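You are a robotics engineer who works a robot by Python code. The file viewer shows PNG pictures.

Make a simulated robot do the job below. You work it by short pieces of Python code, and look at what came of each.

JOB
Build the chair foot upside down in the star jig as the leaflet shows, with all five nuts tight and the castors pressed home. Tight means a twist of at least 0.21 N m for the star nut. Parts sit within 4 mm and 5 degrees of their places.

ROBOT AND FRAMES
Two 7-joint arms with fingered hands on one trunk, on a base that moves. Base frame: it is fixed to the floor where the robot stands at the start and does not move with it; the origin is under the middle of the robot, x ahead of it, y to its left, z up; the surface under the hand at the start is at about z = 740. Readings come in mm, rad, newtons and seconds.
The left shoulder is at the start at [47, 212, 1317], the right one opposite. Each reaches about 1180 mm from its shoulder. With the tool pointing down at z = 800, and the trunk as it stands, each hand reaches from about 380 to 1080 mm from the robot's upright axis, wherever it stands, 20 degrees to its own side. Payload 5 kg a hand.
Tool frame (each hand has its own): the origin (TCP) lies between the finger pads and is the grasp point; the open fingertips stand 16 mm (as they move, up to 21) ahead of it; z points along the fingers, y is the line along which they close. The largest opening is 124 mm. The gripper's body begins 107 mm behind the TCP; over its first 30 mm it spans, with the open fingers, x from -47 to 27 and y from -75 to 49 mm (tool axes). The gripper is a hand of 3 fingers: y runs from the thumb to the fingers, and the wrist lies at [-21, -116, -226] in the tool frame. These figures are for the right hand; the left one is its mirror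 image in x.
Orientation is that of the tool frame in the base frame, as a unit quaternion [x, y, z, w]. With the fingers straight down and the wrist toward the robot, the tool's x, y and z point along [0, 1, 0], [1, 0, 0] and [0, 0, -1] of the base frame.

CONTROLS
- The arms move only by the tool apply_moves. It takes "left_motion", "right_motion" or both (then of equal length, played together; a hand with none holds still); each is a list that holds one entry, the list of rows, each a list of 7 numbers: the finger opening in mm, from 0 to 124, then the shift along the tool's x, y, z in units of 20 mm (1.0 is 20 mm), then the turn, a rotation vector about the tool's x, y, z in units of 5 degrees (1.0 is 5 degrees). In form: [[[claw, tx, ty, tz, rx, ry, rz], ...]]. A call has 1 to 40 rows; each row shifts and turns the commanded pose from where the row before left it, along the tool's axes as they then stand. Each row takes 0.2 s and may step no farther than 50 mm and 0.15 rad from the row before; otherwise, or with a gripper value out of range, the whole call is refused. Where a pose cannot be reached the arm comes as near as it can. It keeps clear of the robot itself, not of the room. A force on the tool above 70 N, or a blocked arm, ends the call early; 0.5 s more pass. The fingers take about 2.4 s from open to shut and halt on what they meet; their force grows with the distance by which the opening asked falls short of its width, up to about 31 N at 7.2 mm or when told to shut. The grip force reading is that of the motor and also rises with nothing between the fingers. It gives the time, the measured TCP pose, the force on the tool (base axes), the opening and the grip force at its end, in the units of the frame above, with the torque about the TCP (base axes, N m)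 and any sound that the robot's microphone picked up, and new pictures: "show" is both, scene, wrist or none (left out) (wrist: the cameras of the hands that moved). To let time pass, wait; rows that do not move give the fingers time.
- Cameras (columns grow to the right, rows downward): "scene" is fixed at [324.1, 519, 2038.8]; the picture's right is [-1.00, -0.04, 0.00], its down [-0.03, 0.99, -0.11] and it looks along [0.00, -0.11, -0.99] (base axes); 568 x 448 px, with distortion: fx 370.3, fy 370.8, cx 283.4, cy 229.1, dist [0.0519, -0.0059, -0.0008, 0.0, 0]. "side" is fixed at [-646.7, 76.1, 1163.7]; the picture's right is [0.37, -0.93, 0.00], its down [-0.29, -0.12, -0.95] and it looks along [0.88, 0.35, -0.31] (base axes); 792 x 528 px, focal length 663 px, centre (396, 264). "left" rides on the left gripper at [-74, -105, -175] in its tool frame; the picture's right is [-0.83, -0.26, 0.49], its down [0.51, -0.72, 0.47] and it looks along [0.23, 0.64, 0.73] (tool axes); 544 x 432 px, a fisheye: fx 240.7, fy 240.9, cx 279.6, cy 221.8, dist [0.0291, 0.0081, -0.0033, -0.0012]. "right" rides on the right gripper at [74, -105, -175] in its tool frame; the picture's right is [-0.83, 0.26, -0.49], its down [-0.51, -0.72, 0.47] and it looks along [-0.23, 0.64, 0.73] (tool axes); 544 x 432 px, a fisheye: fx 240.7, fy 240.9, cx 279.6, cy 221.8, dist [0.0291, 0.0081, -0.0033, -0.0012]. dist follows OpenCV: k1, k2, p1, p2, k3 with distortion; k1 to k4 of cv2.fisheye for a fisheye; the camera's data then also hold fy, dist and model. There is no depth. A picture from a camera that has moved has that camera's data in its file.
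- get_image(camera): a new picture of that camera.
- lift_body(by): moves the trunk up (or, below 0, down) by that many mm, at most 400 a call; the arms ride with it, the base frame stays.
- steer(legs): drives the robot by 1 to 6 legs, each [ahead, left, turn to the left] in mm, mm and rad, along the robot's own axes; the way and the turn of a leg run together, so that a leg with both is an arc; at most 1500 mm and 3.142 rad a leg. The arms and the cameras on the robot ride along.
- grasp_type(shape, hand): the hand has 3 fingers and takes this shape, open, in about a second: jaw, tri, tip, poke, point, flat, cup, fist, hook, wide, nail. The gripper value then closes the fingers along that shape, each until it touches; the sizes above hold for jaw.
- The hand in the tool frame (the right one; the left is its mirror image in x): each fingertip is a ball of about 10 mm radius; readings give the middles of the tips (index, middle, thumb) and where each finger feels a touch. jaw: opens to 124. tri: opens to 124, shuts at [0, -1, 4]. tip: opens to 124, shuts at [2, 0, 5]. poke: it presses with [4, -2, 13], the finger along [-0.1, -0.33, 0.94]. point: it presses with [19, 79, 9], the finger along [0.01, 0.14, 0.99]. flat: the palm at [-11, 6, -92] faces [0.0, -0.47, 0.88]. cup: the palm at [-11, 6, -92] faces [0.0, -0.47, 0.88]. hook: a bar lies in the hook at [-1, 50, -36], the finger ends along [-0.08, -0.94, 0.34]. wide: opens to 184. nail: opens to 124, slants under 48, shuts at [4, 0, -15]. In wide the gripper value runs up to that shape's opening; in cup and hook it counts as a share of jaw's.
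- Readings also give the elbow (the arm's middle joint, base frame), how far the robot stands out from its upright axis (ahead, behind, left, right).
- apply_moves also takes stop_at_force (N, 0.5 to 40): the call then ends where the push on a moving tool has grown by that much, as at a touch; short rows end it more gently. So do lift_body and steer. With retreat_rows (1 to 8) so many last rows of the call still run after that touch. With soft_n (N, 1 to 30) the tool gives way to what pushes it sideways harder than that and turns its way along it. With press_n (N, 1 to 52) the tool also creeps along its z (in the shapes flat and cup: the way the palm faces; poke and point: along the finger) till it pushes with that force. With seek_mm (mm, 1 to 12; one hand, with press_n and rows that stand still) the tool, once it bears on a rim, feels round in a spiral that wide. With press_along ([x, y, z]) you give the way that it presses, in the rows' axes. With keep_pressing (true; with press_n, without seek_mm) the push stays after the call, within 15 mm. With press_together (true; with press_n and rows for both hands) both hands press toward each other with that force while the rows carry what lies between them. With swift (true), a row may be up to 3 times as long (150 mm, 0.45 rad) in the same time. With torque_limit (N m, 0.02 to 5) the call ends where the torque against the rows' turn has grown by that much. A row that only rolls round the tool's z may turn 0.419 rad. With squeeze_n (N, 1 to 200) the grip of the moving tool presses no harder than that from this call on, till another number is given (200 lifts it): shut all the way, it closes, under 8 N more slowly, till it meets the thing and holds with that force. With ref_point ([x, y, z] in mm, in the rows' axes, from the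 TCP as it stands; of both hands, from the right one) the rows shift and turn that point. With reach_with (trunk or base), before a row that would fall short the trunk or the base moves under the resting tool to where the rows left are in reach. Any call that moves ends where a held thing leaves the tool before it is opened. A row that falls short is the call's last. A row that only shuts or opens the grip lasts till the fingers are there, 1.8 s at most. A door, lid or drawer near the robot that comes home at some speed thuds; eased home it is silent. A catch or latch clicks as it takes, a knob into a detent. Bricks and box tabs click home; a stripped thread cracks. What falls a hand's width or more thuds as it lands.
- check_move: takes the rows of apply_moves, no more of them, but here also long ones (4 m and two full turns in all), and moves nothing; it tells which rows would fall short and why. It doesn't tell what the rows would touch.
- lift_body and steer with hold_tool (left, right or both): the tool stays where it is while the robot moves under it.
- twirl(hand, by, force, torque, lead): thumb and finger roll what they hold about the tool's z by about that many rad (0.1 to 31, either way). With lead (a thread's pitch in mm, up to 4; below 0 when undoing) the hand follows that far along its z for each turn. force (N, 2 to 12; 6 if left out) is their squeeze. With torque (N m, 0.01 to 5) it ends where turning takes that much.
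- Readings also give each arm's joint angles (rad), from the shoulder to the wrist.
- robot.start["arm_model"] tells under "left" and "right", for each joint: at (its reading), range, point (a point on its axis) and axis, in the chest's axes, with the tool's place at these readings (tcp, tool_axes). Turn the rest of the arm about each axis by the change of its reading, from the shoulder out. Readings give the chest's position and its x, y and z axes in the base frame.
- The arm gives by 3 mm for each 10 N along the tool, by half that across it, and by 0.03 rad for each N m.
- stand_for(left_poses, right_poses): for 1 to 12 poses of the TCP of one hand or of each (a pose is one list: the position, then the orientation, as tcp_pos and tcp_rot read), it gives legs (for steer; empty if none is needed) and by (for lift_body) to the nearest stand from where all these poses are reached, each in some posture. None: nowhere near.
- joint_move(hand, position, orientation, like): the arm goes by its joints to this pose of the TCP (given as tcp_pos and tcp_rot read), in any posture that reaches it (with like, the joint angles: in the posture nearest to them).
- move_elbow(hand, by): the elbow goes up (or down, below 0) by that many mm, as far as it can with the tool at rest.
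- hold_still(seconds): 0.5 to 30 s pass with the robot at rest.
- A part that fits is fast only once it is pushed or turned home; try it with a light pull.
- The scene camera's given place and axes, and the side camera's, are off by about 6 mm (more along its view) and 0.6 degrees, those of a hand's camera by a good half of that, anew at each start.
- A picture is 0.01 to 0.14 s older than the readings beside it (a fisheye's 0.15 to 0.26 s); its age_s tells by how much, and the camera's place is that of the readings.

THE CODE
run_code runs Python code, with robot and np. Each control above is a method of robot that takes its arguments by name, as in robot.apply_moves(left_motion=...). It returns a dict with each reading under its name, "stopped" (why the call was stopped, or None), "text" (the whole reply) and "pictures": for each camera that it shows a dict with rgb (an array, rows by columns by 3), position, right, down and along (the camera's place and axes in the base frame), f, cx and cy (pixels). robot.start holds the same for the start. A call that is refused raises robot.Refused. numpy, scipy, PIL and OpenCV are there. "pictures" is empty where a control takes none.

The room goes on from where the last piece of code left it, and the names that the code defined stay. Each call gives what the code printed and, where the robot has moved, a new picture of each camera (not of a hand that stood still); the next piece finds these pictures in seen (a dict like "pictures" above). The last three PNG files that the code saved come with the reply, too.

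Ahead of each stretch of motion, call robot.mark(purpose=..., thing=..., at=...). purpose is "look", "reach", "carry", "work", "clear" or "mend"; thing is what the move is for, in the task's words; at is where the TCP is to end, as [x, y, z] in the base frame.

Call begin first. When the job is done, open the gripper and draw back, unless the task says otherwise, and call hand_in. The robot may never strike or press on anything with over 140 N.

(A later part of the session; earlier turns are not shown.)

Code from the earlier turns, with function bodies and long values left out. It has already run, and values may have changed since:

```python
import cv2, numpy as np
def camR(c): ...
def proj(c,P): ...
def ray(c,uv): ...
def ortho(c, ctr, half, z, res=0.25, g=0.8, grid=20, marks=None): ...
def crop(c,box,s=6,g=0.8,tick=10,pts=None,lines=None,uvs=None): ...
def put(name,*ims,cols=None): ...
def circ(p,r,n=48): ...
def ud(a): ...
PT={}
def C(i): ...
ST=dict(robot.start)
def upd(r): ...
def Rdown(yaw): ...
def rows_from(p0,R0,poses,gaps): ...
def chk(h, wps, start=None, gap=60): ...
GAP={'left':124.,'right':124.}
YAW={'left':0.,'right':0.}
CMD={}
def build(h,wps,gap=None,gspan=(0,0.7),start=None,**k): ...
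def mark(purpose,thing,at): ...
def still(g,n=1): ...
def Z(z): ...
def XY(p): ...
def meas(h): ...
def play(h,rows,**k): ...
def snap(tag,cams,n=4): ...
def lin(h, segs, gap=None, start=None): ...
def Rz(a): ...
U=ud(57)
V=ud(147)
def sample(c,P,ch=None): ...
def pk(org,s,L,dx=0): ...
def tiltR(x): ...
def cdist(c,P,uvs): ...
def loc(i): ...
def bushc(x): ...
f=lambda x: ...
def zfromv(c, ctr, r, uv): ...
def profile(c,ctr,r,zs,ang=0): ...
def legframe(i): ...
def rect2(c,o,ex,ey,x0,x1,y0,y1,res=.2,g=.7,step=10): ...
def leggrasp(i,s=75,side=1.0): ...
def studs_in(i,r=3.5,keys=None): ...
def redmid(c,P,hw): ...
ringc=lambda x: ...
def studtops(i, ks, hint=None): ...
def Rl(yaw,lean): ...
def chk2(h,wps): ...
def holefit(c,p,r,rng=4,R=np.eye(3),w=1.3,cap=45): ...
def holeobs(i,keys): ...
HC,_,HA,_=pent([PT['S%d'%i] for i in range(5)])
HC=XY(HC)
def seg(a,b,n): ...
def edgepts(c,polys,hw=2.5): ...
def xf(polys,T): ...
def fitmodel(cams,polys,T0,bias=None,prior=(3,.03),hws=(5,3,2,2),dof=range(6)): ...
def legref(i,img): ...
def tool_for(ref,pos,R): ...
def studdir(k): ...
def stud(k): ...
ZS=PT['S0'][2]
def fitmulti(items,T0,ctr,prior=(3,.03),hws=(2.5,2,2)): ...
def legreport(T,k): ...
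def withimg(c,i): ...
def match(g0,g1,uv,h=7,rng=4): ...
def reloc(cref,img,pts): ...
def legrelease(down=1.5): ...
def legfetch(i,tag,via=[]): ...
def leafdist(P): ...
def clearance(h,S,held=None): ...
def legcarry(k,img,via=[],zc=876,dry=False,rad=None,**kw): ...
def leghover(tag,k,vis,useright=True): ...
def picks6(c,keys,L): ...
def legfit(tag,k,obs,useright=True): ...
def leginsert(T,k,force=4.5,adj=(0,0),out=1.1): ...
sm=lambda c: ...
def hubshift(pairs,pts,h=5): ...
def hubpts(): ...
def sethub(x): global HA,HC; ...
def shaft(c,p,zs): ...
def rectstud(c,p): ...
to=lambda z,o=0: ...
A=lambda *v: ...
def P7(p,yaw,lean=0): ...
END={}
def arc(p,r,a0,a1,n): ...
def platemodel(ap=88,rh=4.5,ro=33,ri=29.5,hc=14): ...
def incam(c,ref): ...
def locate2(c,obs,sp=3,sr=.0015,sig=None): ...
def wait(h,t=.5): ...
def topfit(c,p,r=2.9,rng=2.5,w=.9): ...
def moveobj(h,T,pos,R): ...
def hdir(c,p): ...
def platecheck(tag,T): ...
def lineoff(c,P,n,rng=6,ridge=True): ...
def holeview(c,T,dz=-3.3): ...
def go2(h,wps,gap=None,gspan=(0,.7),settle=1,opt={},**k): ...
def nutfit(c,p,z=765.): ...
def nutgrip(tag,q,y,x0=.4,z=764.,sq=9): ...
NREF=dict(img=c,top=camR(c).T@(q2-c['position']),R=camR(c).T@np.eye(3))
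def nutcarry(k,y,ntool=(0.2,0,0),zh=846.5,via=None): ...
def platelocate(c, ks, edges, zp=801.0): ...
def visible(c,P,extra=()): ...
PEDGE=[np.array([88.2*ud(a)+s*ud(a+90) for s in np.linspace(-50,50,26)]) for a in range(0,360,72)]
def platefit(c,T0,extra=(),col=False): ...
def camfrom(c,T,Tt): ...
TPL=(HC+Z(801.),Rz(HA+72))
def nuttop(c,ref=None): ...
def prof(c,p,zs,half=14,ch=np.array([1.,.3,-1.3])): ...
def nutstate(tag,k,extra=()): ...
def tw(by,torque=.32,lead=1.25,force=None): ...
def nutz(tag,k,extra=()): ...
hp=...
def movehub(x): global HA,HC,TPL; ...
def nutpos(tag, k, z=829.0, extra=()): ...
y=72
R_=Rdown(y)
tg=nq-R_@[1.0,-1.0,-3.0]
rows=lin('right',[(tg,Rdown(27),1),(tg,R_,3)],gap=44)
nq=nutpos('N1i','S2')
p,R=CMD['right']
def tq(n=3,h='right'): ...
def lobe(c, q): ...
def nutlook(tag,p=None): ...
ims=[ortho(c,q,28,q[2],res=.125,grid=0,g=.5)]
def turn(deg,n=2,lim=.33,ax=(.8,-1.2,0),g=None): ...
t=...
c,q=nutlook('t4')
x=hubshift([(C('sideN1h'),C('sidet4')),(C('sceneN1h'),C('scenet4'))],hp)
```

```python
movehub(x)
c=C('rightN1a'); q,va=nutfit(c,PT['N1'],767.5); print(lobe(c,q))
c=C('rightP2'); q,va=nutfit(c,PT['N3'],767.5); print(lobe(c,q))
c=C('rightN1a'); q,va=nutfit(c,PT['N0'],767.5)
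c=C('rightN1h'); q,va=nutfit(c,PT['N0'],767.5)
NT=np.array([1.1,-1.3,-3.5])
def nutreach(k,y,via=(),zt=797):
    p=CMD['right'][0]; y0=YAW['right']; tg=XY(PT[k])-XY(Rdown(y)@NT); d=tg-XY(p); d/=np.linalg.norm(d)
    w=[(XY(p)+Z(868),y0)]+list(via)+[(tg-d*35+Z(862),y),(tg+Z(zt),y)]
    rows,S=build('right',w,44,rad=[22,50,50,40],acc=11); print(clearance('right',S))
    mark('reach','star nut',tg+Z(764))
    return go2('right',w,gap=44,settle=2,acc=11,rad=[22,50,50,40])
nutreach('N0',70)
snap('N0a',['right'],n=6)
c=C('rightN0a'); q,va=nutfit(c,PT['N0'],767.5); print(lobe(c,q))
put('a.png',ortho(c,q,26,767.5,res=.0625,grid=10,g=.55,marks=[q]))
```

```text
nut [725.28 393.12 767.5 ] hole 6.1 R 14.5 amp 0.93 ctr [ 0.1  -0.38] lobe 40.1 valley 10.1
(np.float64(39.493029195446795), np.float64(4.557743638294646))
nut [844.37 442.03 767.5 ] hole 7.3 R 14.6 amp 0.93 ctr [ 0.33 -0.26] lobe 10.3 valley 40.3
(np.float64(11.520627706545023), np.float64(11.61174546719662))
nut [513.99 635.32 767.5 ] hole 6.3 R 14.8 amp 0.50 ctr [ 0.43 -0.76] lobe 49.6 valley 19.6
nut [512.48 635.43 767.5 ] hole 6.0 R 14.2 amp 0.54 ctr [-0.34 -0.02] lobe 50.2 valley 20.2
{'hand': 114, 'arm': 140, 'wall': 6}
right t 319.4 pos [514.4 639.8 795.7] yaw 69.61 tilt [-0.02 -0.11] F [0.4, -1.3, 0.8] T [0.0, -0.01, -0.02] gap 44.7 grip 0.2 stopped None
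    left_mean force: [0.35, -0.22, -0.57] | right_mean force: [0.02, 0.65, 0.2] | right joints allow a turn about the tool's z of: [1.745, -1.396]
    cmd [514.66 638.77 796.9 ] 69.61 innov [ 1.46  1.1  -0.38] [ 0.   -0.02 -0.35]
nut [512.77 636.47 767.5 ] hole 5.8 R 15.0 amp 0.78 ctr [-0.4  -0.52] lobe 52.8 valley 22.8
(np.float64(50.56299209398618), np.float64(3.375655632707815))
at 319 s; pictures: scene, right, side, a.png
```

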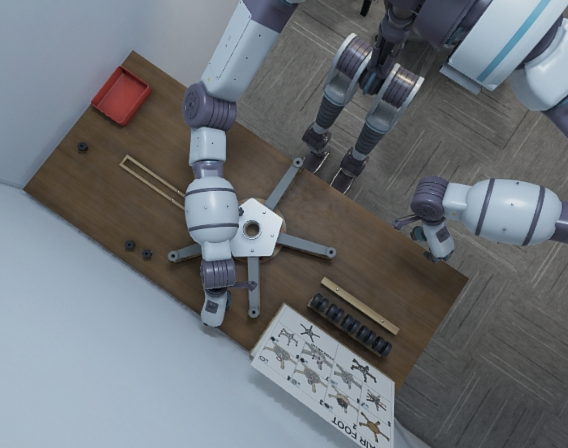

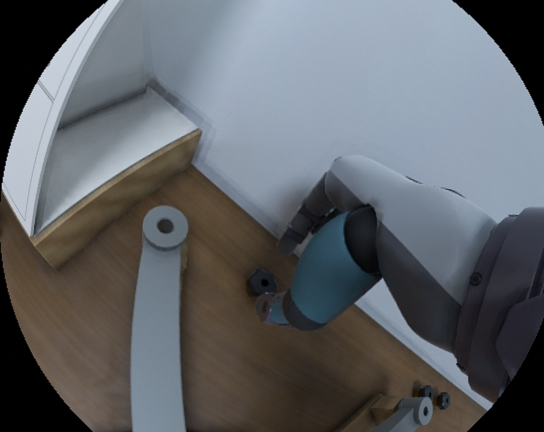

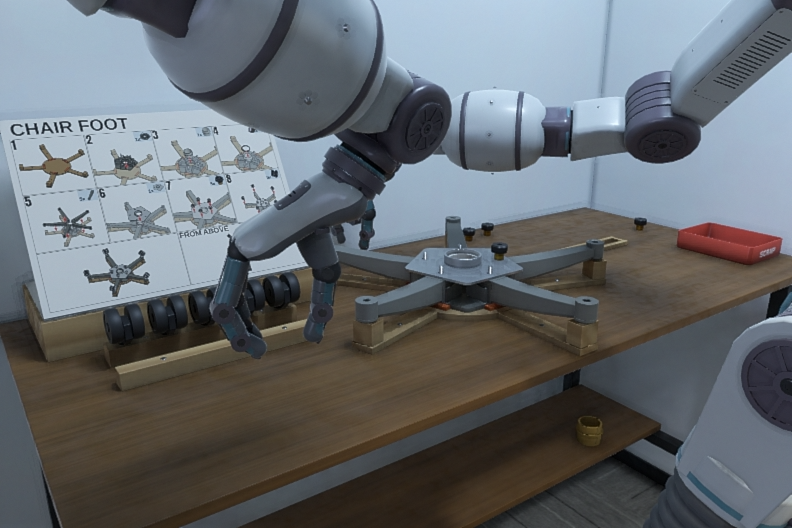

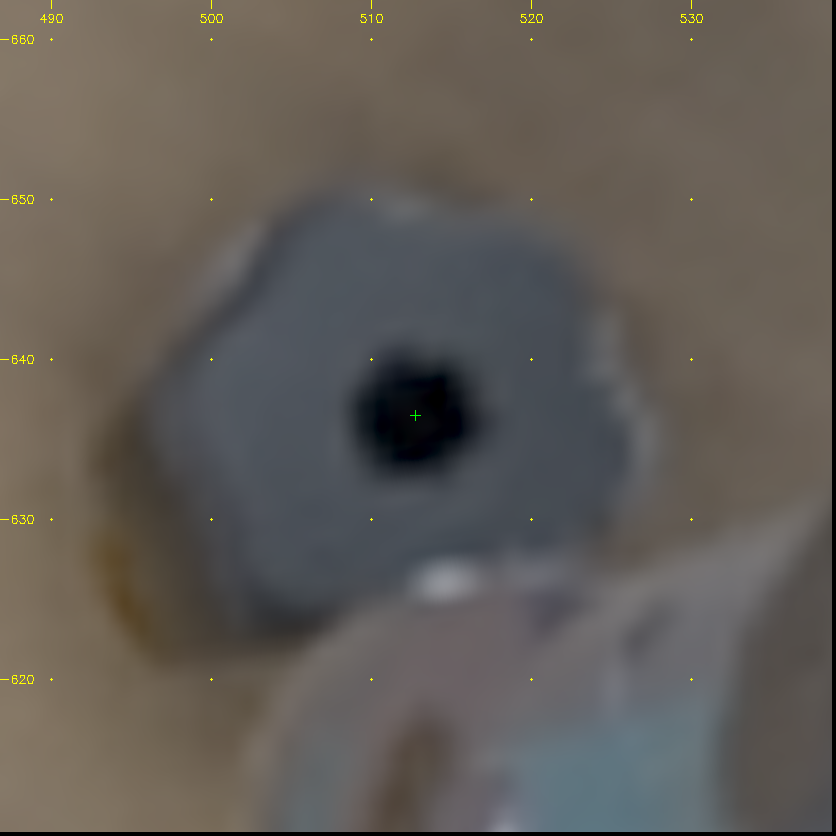

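```python
def nutgrip(tag,q,y,z=764.,sq=9,via=783):
    c=C('right'+tag); off=XY(CMD['right'][0]-c['tool'][0]); R_=Rdown(y); tg=XY(q)+off-XY(R_@NT)
    rows=lin('right',[(tg+Z(via),R_,max(1,int(np.ceil(abs(y-YAW['right'])/8)))),(tg+Z(z+6),R_,1),(tg+Z(z),R_,1)],gap=42)
    t=robot.check_move(right_motion=[rows])['text']
    if 'every row is in reach' not in t: raise RuntimeError(t)
    play('right',rows+still(42,1)+still(15,1)+still(15,1),squeeze_n=sq); print(ST['right_fingertips'])
def nutref(tag):
    global NREF
    snap(tag,['right'],n=6); c=C('right'+tag); tp,tR=c['tool']; q,s=holefit(c,XY(tp+tR@NT)+Z(767.5),4.0,rng=3,w=1.5); t=tR.T@(q-tp)
    ct=tR.T@(c['position']-tp); d=t-ct; t2=ct+d*(-1.6-ct[1])/d[1]; print('in tool by height',t,'by fingers',t2)
    t=(t+t2)/2; q=tp+tR@t; NREF=dict(img=c,top=camR(c).T@(q-c['position']),R=camR(c).T@np.eye(3),tool=t); return c,q
c1=C('rightN1c'); print('N1 was',c1['tool'][1].T@(c1['position']+camR(c1)@NREF['top']-c1['tool'][0]))
nutgrip('N0a',q,81.5)
c,q=nutref('N0b')
put('a.png',crop(c,(235,230,325,320),8,pts=[q]))
sp=stud('S0')[0]
for y in (48,158):
    print(y,chk('right',[(XY(CMD['right'][0])+Z(860),81),(sp+Z(860),y),(sp+Z(830),y),(sp+Z(830),y-45)],gap=15)[:400])
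```

```text
N1 was [ 1.25 -1.77 -4.14]
right t 322.0 pos [513.7 636.7 763.6] yaw 81.40 tilt [ 0.46 -0.03] F [0.6, -0.3, -0.5] T [0.01, 0.0, 0.02] gap 27.6 grip 8.9 stopped None
    left_mean force: [-0.12, -0.17, 0.12] | right_mean force: [0.28, 0.07, 0.0] | right_touch: [[-0.2, 16.4, 4.7], -, [1.3, -16.0, 2.3]] | right joints allow a turn about the tool's z of: [1.745, -1.222]
    cmd [513.72 636.98 763.89] 81.40 innov [ 0.01 -0.74 -0.38] [-0.06 -0.35 -0.  ]
[[2.5, 23.1, 4.3], [-13.7, -4.6, -66.5], [0.6, -24.5, 2.8]]
in tool by height [ 0.49  0.27 -3.75] by fingers [ 1.76 -1.6  -6.81]
48 every row is in reach
right fingertips at the last pose, as now bent (base frame): [[449.0, 456.0, 827.0], [422.0, 440.0, 899.0], [402.0, 452.0, 829.0]]
158 every row is in reach
right fingertips at the last pose, as now bent (base frame): [[415.0, 473.0, 827.0], [440.0, 453.0, 899.0], [435.0, 431.0, 829.0]]
at 322 s; pictures: scene, right, side, a.png
```

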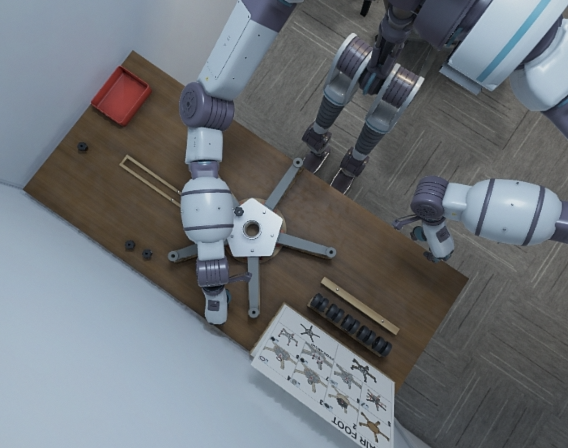

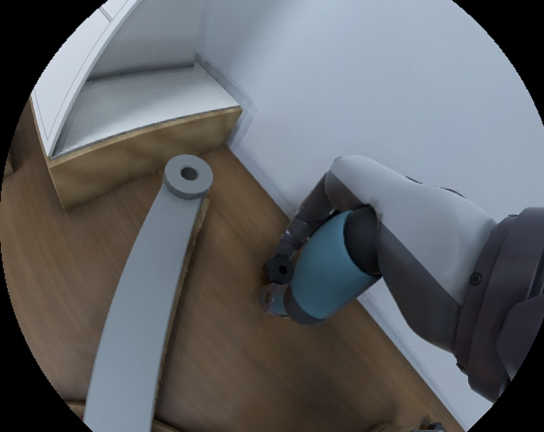

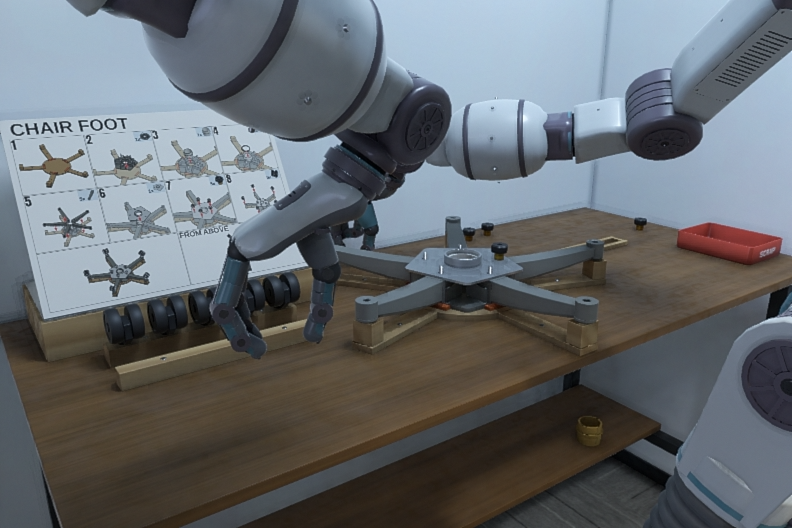

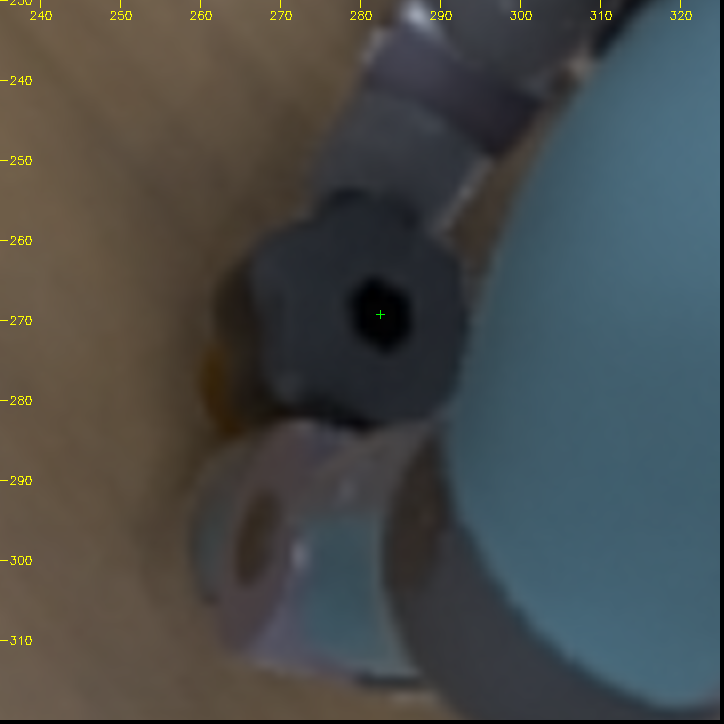

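```python
def nutcarry(k,y,via=None,zh=None,rad=(25,50,25,25,25)):
    p=CMD['right'][0]; sp=stud(k)[0]+[-.8,-.6,0]; t=NREF['tool']; tg=sp-XY(Rdown(y)@t); y0=YAW['right']; zh=zh or 817.3+28+t[2]+4.5
    mark('carry','star nut',tg+Z(833))
    d=(tg-XY(p)); L=np.linalg.norm(d); d/=L
    w=[(XY(p)+Z(805)+d*4,y0)]+(via or [(XY(p)+d*min(70,L*.25)+Z(870),y0+(y-y0)*.25)])+[(tg-d*22+Z(870),y),(tg+Z(zh),y)]
    rows,S=build('right',w,None,rad=list(rad),acc=11); print(clearance('right',S))
    return go2('right',w,settle=2,acc=11,rad=list(rad))
DONE={'S2':829.}
def occl(): return [(stud(k)[0]+Z(z),17) for k in DONE for z in (808,824)]
def nutstate(tag,k):
    c=C('right'+tag); T=platefit(c,TPL,occl()); c2=camfrom(c,T,TPL); q,ax,dq=nuttop(c2); b=q-ax*28-stud(k)[0]-Z(ZS)+[.55,.55,0]
    print('nut top z %.1f'%q[2],'axis',np.degrees(ax[:2]),'moved in hand',dq,'bottom-stud',b); return c2,q,b
def nutview(tag,k):
    snap(tag,['right','side'],n=6); c2,q,b=nutstate(tag,k); cs=C('side'+tag); sp=stud(k)[0]
    d,n=hdir(cs,sp); print('hand says lateral %.2f'%(b@n)); m=prof(cs,sp,np.arange(q[2]-27,q[2]-22))
    u,v=np.round(proj(cs,sp+Z(825)))
    put('a.png',crop(cs,(u-20,v-22,u+20,v+20),20,g=.6,lines=[circ(q,4),circ(q-Z(28),8),circ(sp+Z(ZS),4),circ(sp+Z(801),4)]),crop(c2,(110,150,350,420),3.1,lines=xf(PEDGE,TPL)+[circ(q,4)]))
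    return c2,q,b
nutcarry('S0',158)
c2,q,b=nutview('N0c','S0')
```

```text
{'hand': 103, 'arm': 152, 'wall': 12}
right t 325.7 pos [425.5 451.8 844.9] yaw 158.08 tilt [-0.09 -0.06] F [-0.5, 0.5, -0.2] T [0.02, 0.01, 0.01] gap 27.3 grip 8.8 stopped None
    left_mean force: [0.37, 0.03, -0.24] | right_mean force: [-0.14, -0.12, -0.54] | right_touch: [[-0.4, 15.8, 5.1], -, [0.6, -16.2, 2.6]] | right joints allow a turn about the tool's z of: [3.316, -2.443]
    cmd [424.35 452.29 844.62] 158.08 innov [ 1.91 -1.36  0.41] [-0.04  0.04  0.02]
fit n 103 med 0.01 d [ 0.31 -0.56  2.33] [-0.   -0.1  -0.12]
nut top z 847.6 axis [0.24 0.21] moved in hand [0.09 0.01 0.  ] bottom-stud [ 0.46 -1.    4.5 ]
hand says lateral -1.10
brass edges -8.75 8.0 mid -0.375 dia 16.75
at 326 s; pictures: scene, right, side, a.png
```

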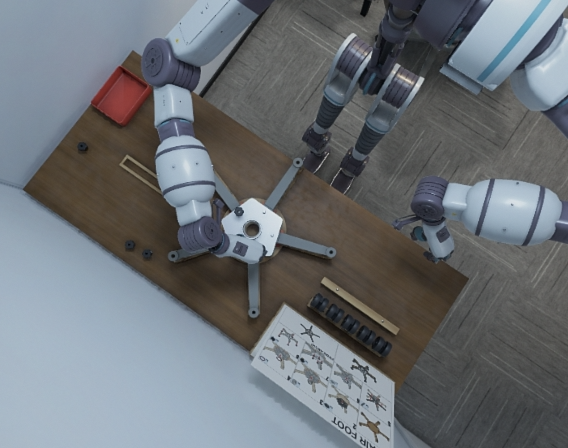

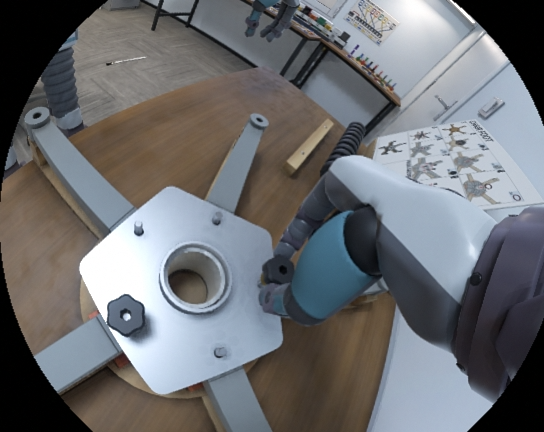

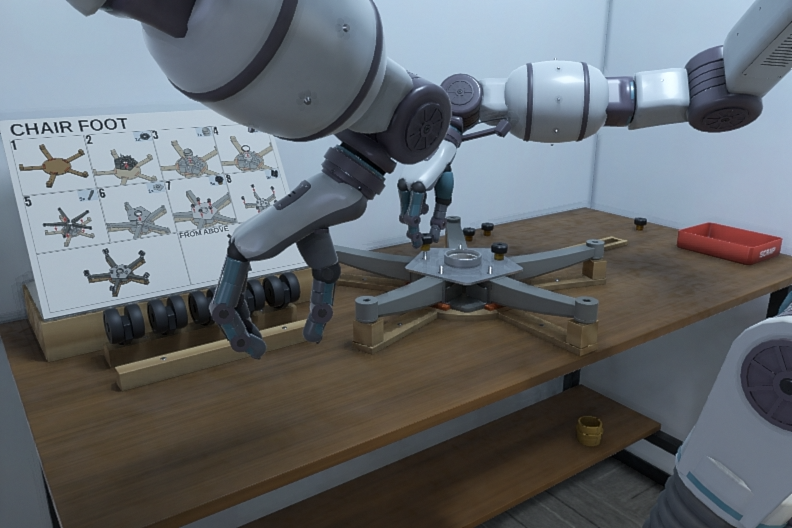

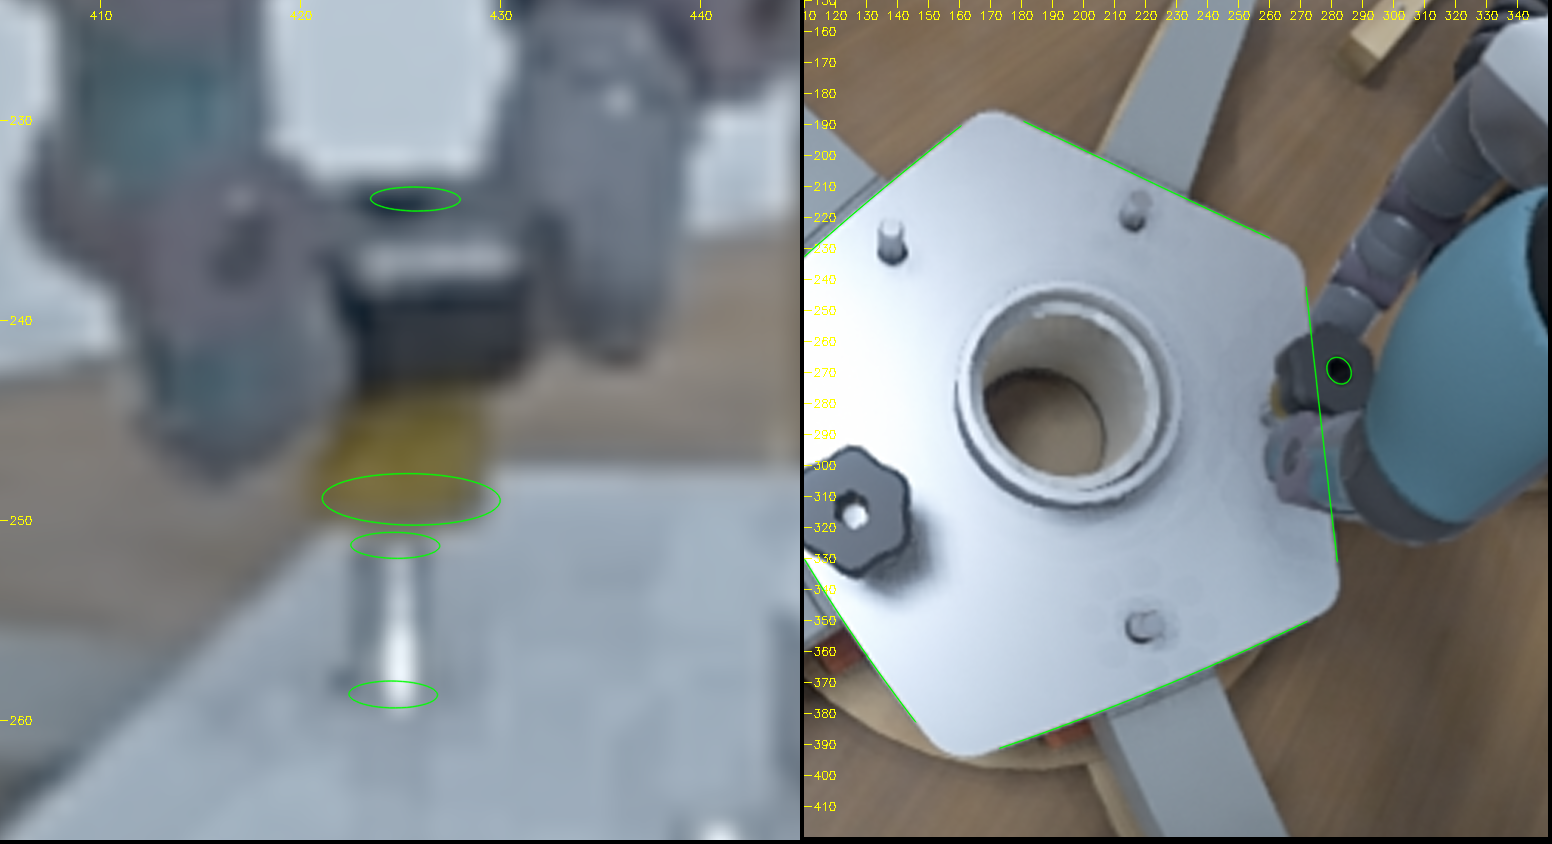

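```python
def nutdown(adj,dist):
    p,R=CMD['right']; z0=meas('right')[0][2]; q=p+[*adj,0]
    rows=lin('right',[(q-Z(1.5),R,1),(q-Z(dist),R,int(dist/2.2))])
    r=play('right',rows,stop_at_force=3); d=z0-meas('right')[0][2]; print('went down',d); return d
d=nutdown((-.1,.4),14.5)
wait('right'); snap('N0d',['right']); c2,q,b=nutstate('N0d','S0'); tp,tR=C('rightN0d')['tool']
```

```text
right t 327.7 pos [423.7 453.3 832.1] yaw 158.14 tilt [-0.25 -0.03] F [-1.2, -0.3, -2.1] T [0.02, 0.01, 0.03] gap 25.8 grip 9.4 stopped stopped in row 7 (right hand): the force on the tool changed by as much as was asked; the commanded pose now lies on the row's line, as far along as the tool got
    right_touch: [[0.0, 14.9, 4.6], -, [3.0, -14.7, 2.9]] | right joints allow a turn about the tool's z of: [3.316, -2.443] | stopped in row 7 (right hand): the force on the tool changed by as much as was asked; the commanded pose now lies on the row's line, as far along as the tool got
    cmd [424.08 453.14 833.57] 158.14 innov [-0.17  0.45  3.45] [0.   0.21 0.1 ]
went down 11.990767253174681
wait: pose [423.7 453.7 832. ] meas [423.58 453.87 832.69] cmd [423.78 453.57 833.06] F [-0.4, -0.9, -1.18]
fit n 103 med 0.12 d [-0.31 -0.56  3.16] [ 0.03 -0.04  0.01]
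nut top z 835.1 axis [0.32 0.25] moved in hand [ 0.01 -2.    0.  ] bottom-stud [ 0.01 -1.08 -8.03]
at 328 s; pictures: scene, right, side
```

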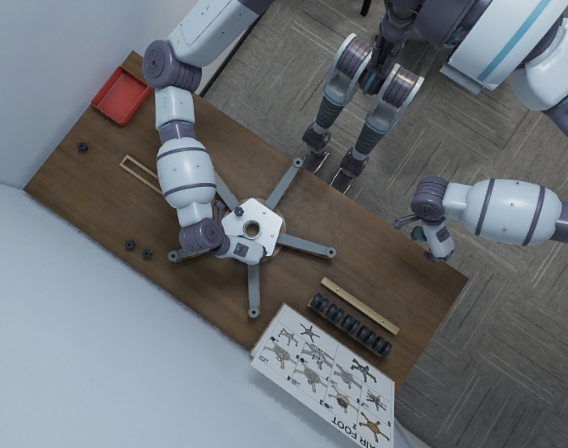

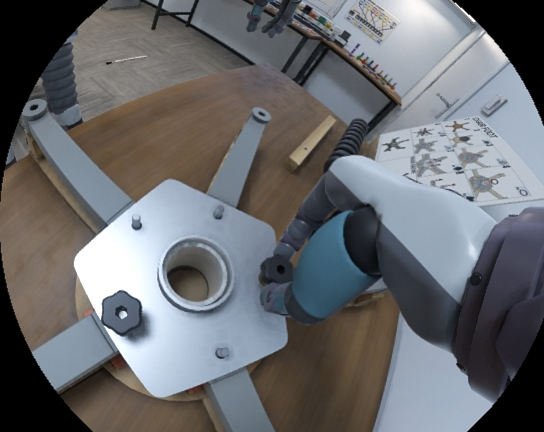

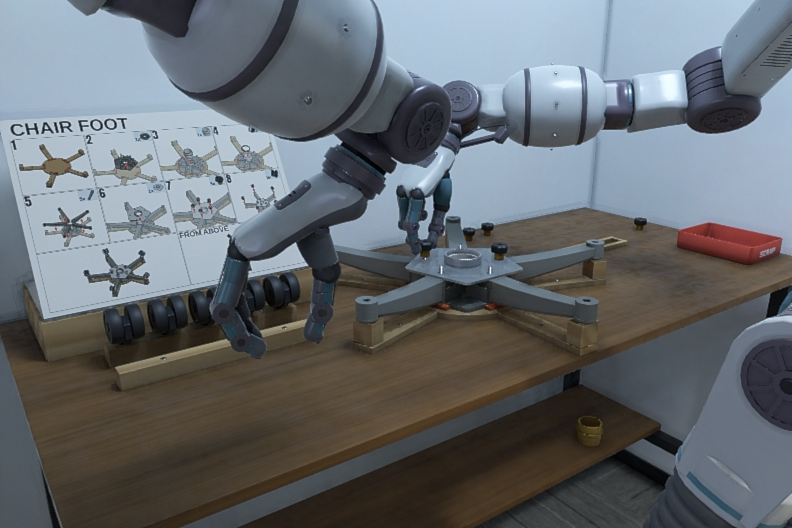

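```python
def nutpos(tag,k,z=829.):
    c=C('right'+tag); T=platefit(c,TPL,[o for o in occl() if np.linalg.norm(XY(o[0])-stud(k)[0])>1]); p=T[0]+T[1]@(TPL[1].T@(stud(k)[0]+[-.4,-.4,0]+Z(z)-TPL[0]))
    q,s=holefit(c,p,4.0,rng=2,w=1.5); tp,tR=c['tool']; t=tR.T@((q+p)/2-tp); print('nut top in tool',t,'resid',q-p,'socket %.1f'%lobe(c,q)[0]); return t,lobe(c,q)[0]
t,so=nutpos('N0d','S0',834.3)
p,R=CMD['right']; sh=R@(t-[.8,-1.0,-3.5]); print(sh)
mark('work','star nut',p-Z(5))
if np.linalg.norm(sh)>.8: play('right',lin('right',[(p+XY(sh),R,1)]))
r=tw(19,torque=.08,lead=1.7)
snap('N0e',['right','side'],n=4); c2,z=nutz('N0e','S0',occl())
```

```text
fit n 103 med 0.12 d [-0.31 -0.56  3.16] [ 0.03 -0.04  0.01]
nut top in tool [ 2.78 -1.49 -4.62] resid [-0.29 -0.66  0.  ] socket 0.6
[-0.28 -2.02  1.12]
right t 328.8 pos [423.4 453.  832.1] yaw 158.08 tilt [-0.16  0.03] F [0.6, 0.7, -1.8] T [0.01, 0.02, 0.04] gap 25.6 grip 9.1 stopped None
    right_touch: [[-0.9, 15.7, 4.8], -, [2.6, -15.1, 2.4]] | right joints allow a turn about the tool's z of: [3.316, -2.443]
    cmd [423.57 451.93 833.07] 158.08 innov [0.2  1.2  0.06] [ 0.03 -0.03 -0.09]
right t 378.4 pos [424.3 452.3 827.5] yaw 157.82 tilt [-0.16  0.03] F [-0.4, 1.0, -0.5] T [-0.01, -0.01, -0.02] gap 34.0 grip 0.1 stopped the twist at the wrist rose to the torque asked for
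    fingers rolled: 17.244 | strokes: 25 | stopped: the twist at the wrist rose to the torque asked for
[[1.9, 26.9, 5.1], [-13.9, -3.1, -62.4], [-1.7, -27.6, 2.9]]
fit n 102 med 0.12 d [ 0.38 -0.95  2.49] [-0.01 -0.07 -0.15]
nut top z 829.25 resid [-0.59 -0.49  0.  ] 6.4
at 378 s; pictures: scene, right, side
```

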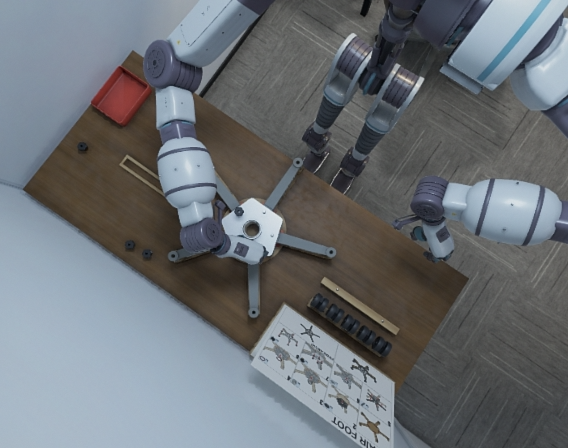

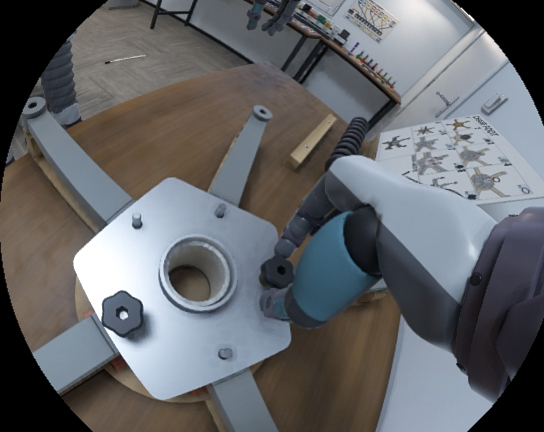

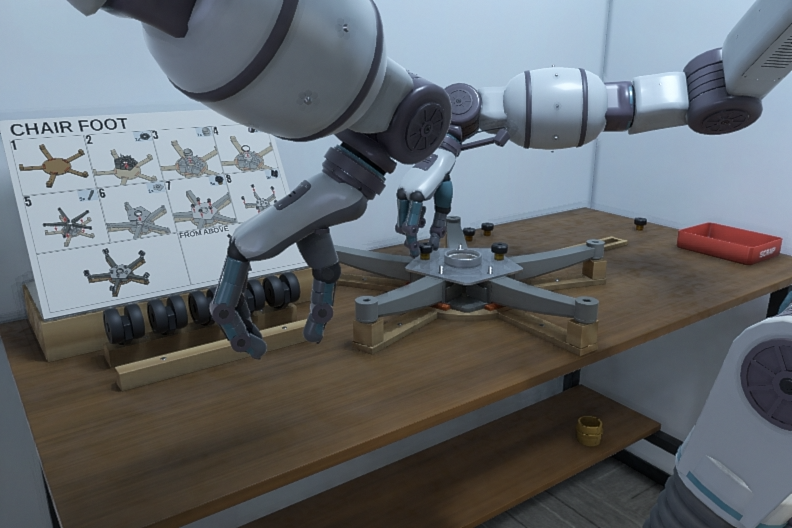

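```python
def tighten(tag,k,first=30,lo=-12):
    t,so=nutpos(tag,k,829.); p,R=CMD['right']; y0=YAW['right']; dy=(so+33-y0-lo)%60+lo
    if abs(dy)<=12: dy=0
    o=p+R@t; R_=Rdown(y0+dy); tg=o-R_@[.8,-1.0,-3.0]; print('turn back by',dy,'shift',tg-p)
    g=36 if abs(dy)>0 else GAP['right']
    rows=lin('right',[(tg,R_,max(1,int(np.ceil(abs(dy)/8))))],gap=g)
    play('right',rows+still(0,2),squeeze_n=200)
    c,q=nutlook(tag+'g')
    r=turn(first,int(np.ceil(first/5)),lim=.3); T=tq(2); c,q=nutlook(tag+'h'); return T
T=tighten('N0e','S0')
```

```text
fit n 102 med 0.12 d [ 0.38 -0.95  2.49] [-0.01 -0.07 -0.15]
nut top in tool [ 1.68 -1.27 -3.41] resid [-0.89 -0.53  0.  ] socket 1.6
turn back by 0 shift [-0.07 -0.92  0.41]
right t 380.7 pos [424.  451.8 827.1] yaw 157.82 tilt [-0.16  0.03] F [2.4, -0.5, -0.6] T [0.03, 0.0, 0.04] gap 24.3 grip 31.0 stopped None
    left_mean force: [-0.09, -0.06, -0.11] | right_mean force: [0.41, -0.16, -0.1] | right_touch: [[1.5, 15.2, 5.5], -, [2.2, -16.0, 3.7]] | right joints allow a turn about the tool's z of: [3.316, -2.443]
    cmd [423.89 451.61 828.35] 157.82 innov [-0.25  0.49 -0.28] [ 0.05  0.12 -0.01]
   nut in tool [ 0.84 -0.14 -3.  ] socket angle 3.0 (4.7)
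right t 382.6 pos [423.8 451.3 829.1] yaw 128.54 tilt [-0.11 -0.04] F [-1.4, -1.5, -4.7] T [-0.07, 0.0, 0.35] gap 22.9 grip 31.4 stopped None
    right_touch: [[0.1, 13.9, 3.1], -, [2.3, -16.1, 3.1]] | right joints allow a turn about the tool's z of: [2.793, -2.967]
    cmd [424.4  451.7  828.76] 128.54 innov [-0.76 -0.6   1.57] [0.01 0.03 0.75]
   Tz [0.35 0.32 0.31] mean 0.327 F [-1.51, -1.82, -3.98] tips [[1.4, 19.1, 5.4], [-12.8, -3.1, -70.8], [2.3, -23.4, 3.6]] touch [[0.2, 13.8, 5.1], None, [3.1, -15.9, 3.4]] grip 30.9
   nut in tool [-0.37 -0.15 -3.  ] socket angle 26.6 (5.2)
at 384 s; pictures: scene, right, side
```

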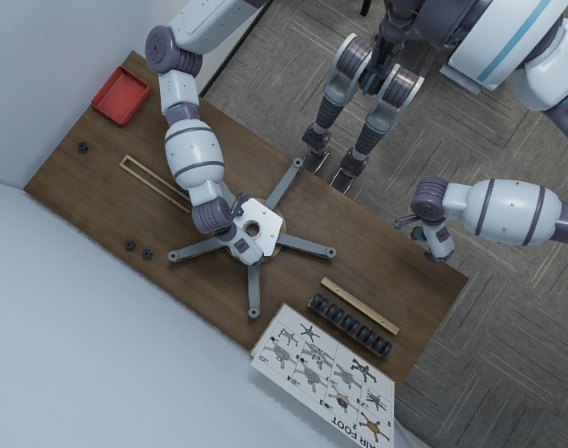

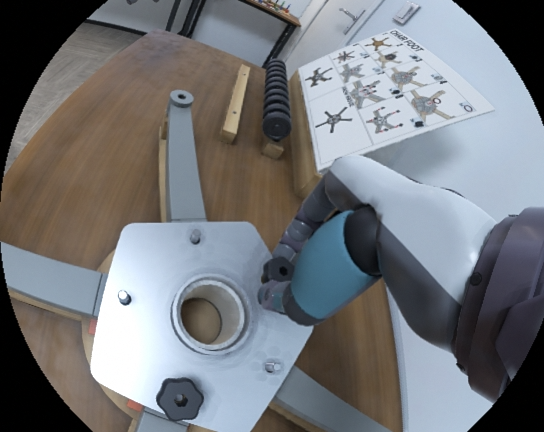

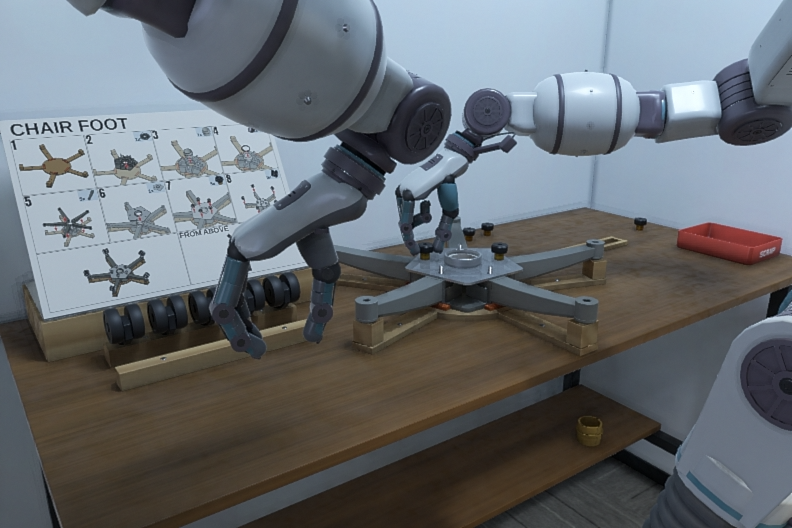

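```python
put('a.png',crop(C('sideT'),(570,100,630,220),6,g=1.5),crop(C('rightP1'),(395,70,530,190),6,g=1.5),crop(C('rightN1h'),(380,40,520,165),6,g=1.5))
corner=[ud(57)*900+ud(147)*-905+Z(z) for z in np.linspace(740,1200,12)]
put('b.png',crop(C('sideT'),(570,100,630,220),6,g=1.5,lines=[corner]),crop(C('rightP1'),(395,70,530,190),6,g=1.5,lines=[corner]),crop(C('rightN1h'),(380,40,520,165),6,g=1.5,lines=[corner]))
# hand outline in the side view at S2 (yaw 70, gap 29..44)
c=C('sideN1g'); tp,tR=C('rightN1g')['tool']
put('c.png',crop(c,(460,150,540,265),7,lines=[[tp+tR@[x,y,z] for z in (-110,0)] for x,y in ((10,50),(10,60),(10,70))]))
```

```text
at 384 s; pictures: c.png
```

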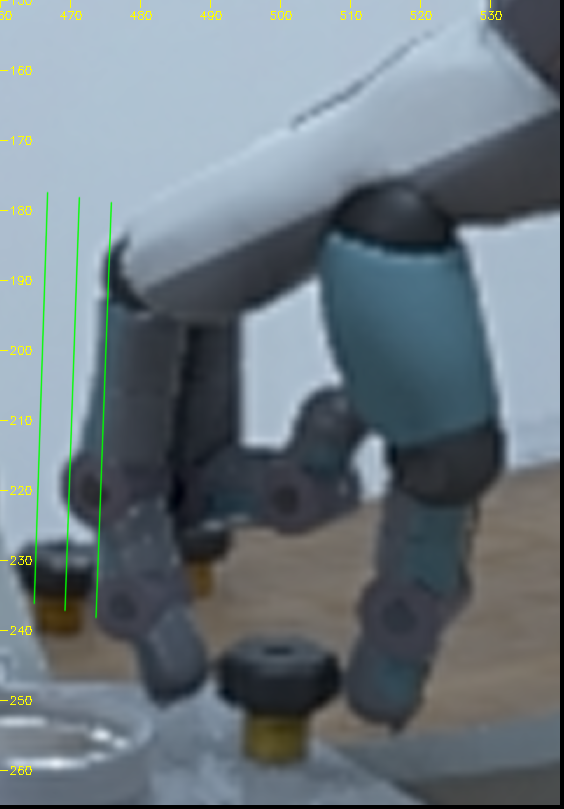

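```python
put('w1.png',crop(C('sideT'),(570,100,630,220),5,g=1.5,lines=[corner]),crop(C('rightP1'),(395,70,530,190),5,g=1.5,lines=[corner]),crop(C('rightN1h'),(380,40,520,165),5,g=1.5,lines=[corner]))
import time; time.sleep(.3)
```

```text
at 384 s; pictures: w1.png
```

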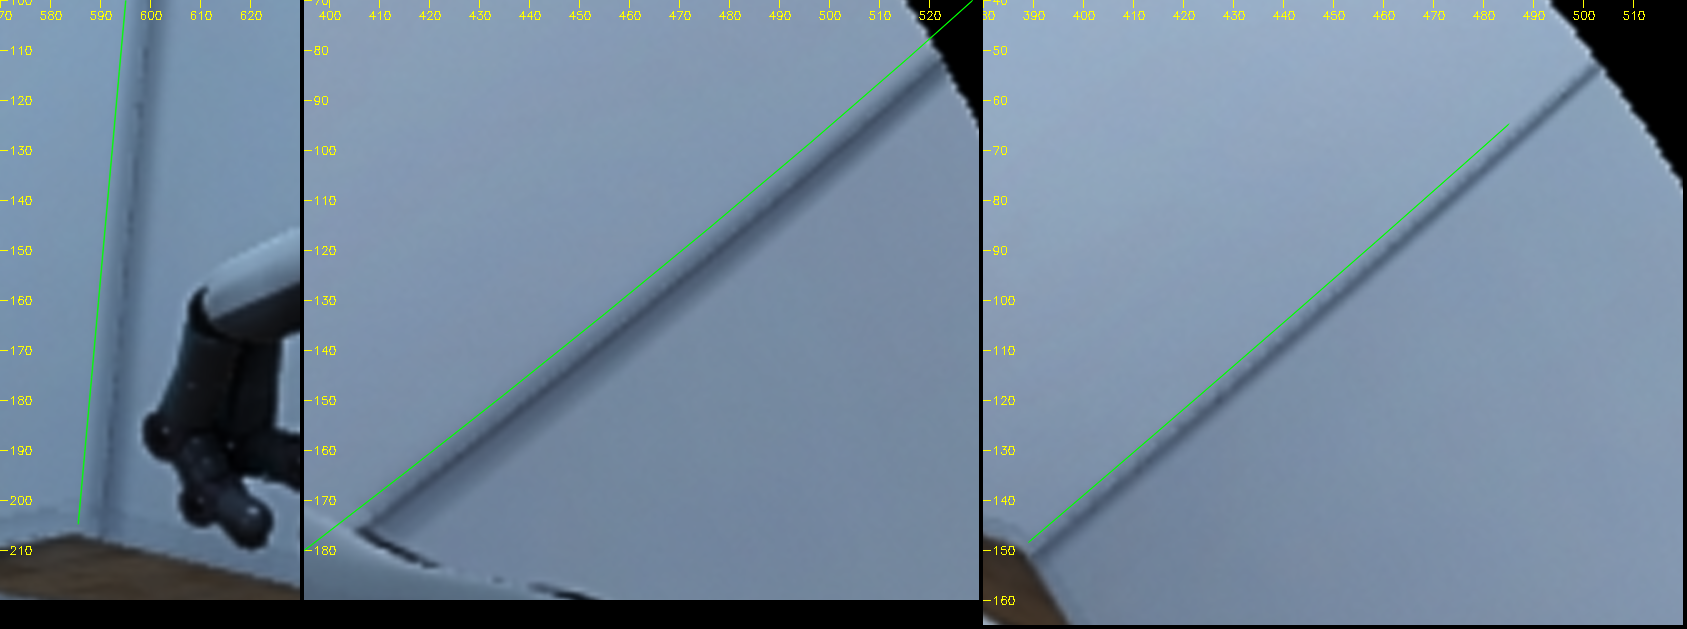

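```python
L=[('sideT',[(599.3,105),(595,155),(591,203)]),('rightP1',[(408,175.5),(470,126.5),(520,84)]),('rightN1h',[(392,150.3),(450,99.5),(501,54.3)])]
A_=[];b_=[]
for i,uvs in L:
    c=C(i)
    for uv in uvs:
        d=ray(c,uv); n=np.array([-d[1],d[0]]); n/=np.linalg.norm(n); A_.append(n); b_.append(n@c['position'][:2])
x_=np.linalg.lstsq(np.array(A_),np.array(b_),rcond=None)[0]; print('corner',x_@U[:2],x_@V[:2],np.array(A_)@x_-b_)
c=C('rightN1a'); 
for k in ['N2','N3']:
    for y in (-5,35,97):
        print(k,y,chk('right',[(XY(CMD['right'][0])+Z(870),128),(XY(PT[k])+Z(860)-U*40,y),(XY(PT[k])+Z(764),y)],gap=42)[:300].split('\n')[0])
nutfit(C('rightN1h'),PT['N2'],767.5); print(lobe(C('rightP4'),XY(PT['N2'])+Z(767.5)))
put('w1.png',ortho(C('rightP4'),PT['N2'],26,767.5,res=.125,grid=10,g=.55),ortho(C('rightN1h'),PT['N2'],26,767.5,res=.125,grid=10,g=.55),ortho(C('rightT'),PT['N2'],26,767.5,res=.125,grid=10,g=.55),ortho(C('rightP1'),PT['N4'],26,767.5,res=.125,grid=10,g=.55))
print(nutfit(C('rightP1'),PT['N4'],767.5),nutfit(C('rightP2'),PT['N4'],767.5),nutfit(C('rightT'),PT['N2'],767.5))
```

```text
corner 900.9660428167915 -927.895217037934 [-1.28 -0.37  0.89 -0.13 -0.62 -1.04  3.29 -0.09 -0.67]
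N2 -5 every row is in reach
N2 35 every row is in reach
N2 97 every row is in reach
N3 -5 every row is in reach
N3 35 every row is in reach
N3 97 every row is in reach
nut [782.6  470.18 767.5 ] hole 4.7 R 14.3 amp 0.54 ctr [-1.15 -1.  ] lobe 24.2 valley 54.2
(np.float64(16.494563498465695), np.float64(3.597197570830266))
nut [1031.34  108.37  767.5 ] hole 6.0 R 14.9 amp 0.38 ctr [-0.97  1.22] lobe 0.9 valley 30.9
nut [1031.71  107.3   767.5 ] hole 6.0 R 14.3 amp 0.53 ctr [-0.38  0.11] lobe 4.7 valley 34.7
nut [784.39 467.89 767.5 ] hole 5.0 R 15.3 amp 0.91 ctr [-2.15 -2.63] lobe 0.7 valley 30.7
(array([1031.34,  108.37,  767.5 ]), np.float64(30.924679110836696)) (array([1031.71,  107.3 ,  767.5 ]), np.float64(34.686481346279024)) (array([784.39, 467.89, 767.5 ]), np.float64(30.693315801519365))
at 384 s; pictures: scene, side, w1.png
```

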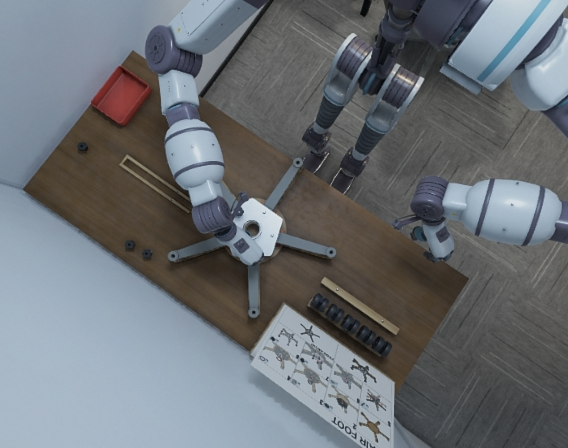

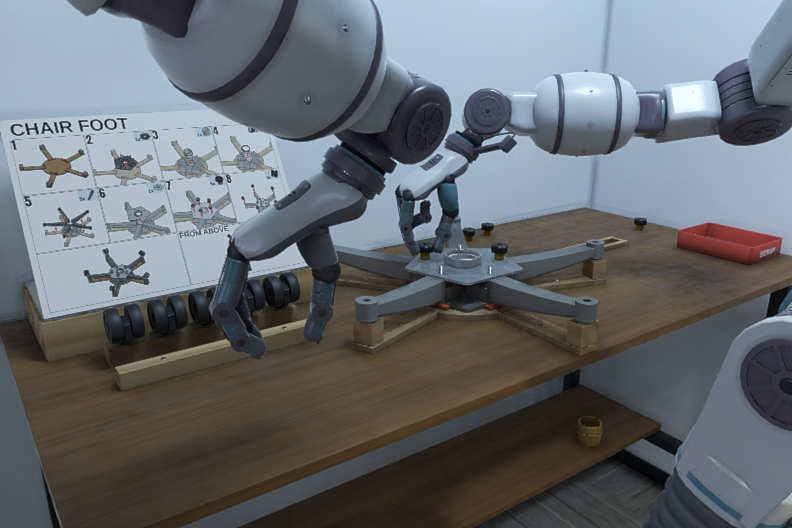

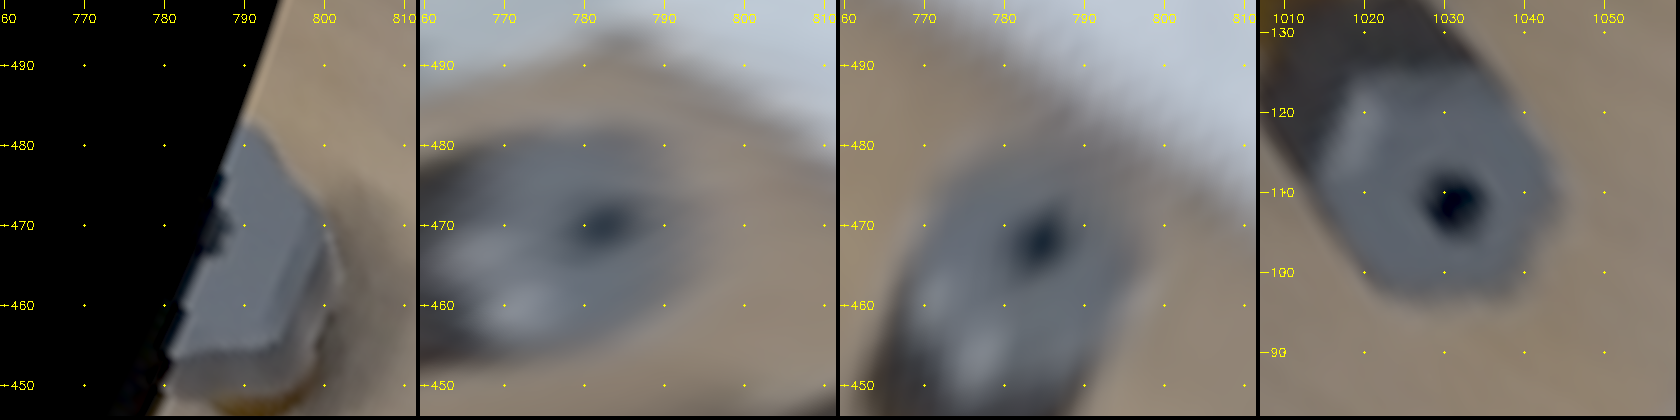

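```python
def nutrelease():
    mark('clear','star nut',CMD['right'][0]+Z(40)); play('right',still(38,1))
nutrelease(); DONE['S0']=829.
PT['N2']=np.array([783.5,470.3,767.5]); PT['N3']=np.array([844.3,442.3,767.5]); PT['N4']=np.array([1032.,107.8,767.5])
def nutreach(k,y,via=(),zt=797,back=None):
    p=CMD['right'][0]; y0=YAW['right']; tg=XY(PT[k])-XY(Rdown(y)@NT); d=tg-XY(p); d/=np.linalg.norm(d)
    w=[(XY(p)+Z(872),y0)]+list(via)+[(tg-(d*35 if back is None else back)+Z(862),y),(tg+Z(zt),y)]
    mark('reach','star nut',tg+Z(764))
    return go2('right',w,gap=42,gspan=(.2,.6),settle=2,acc=11,rad=[20,50,50,40])
nutreach('N2',92,back=ud(40)*35)
snap('N2a',['right','side','scene'],n=6)
c=C('rightN2a'); q,va=nutfit(c,PT['N2'],767.5); print(lobe(c,q))
x=hubshift([(C('sidet4'),C('sideN2a')),(C('scenet4'),C('sceneN2a'))],hp)
put('w1.png',ortho(c,q,26,767.5,res=.1,grid=10,g=.55,marks=[q]))
```

```text
right t 385.5 pos [423.9 451.  828.6] yaw 128.65 tilt [-0.04  0.11] F [0.2, 0.4, 0.4] T [-0.03, -0.02, 0.0] gap 39.7 grip 0.0 stopped None
    left_mean force: [-0.06, 0.03, -0.19] | right_mean force: [0.12, -0.37, -0.09] | right joints allow a turn about the tool's z of: [2.793, -2.967]
    cmd [424.2  451.45 828.56] 128.65 innov [-0.57 -0.76 -0.58] [ 0.13 -0.01  0.83]
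right t 389.6 pos [784.8 469.7 799.1] yaw 91.72 tilt [0. 0.] F [-0.6, -0.1, -0.2] T [0.0, -0.04, -0.01] gap 42.3 grip 0.1 stopped None
    left_mean force: [-0.46, -0.14, 0.07] | right_mean force: [-0.09, 0.07, -0.09] | right joints allow a turn about the tool's z of: [2.618, -0.873]
    cmd [784.64 470.72 797.51] 91.72 innov [ 0.2  -1.94  1.35] [ 0.01 -0.03 -0.22]
nut [784.21 470.65 767.5 ] hole 6.2 R 15.0 amp 0.72 ctr [-0.64 -0.64] lobe 8.0 valley 38.0
(np.float64(1.536403951831919), np.float64(3.9561113762766382))
hub shift [0.12 0.44 0.5 ] 14 0.060177942078723845
at 390 s; pictures: scene, right, side, w1.png
```

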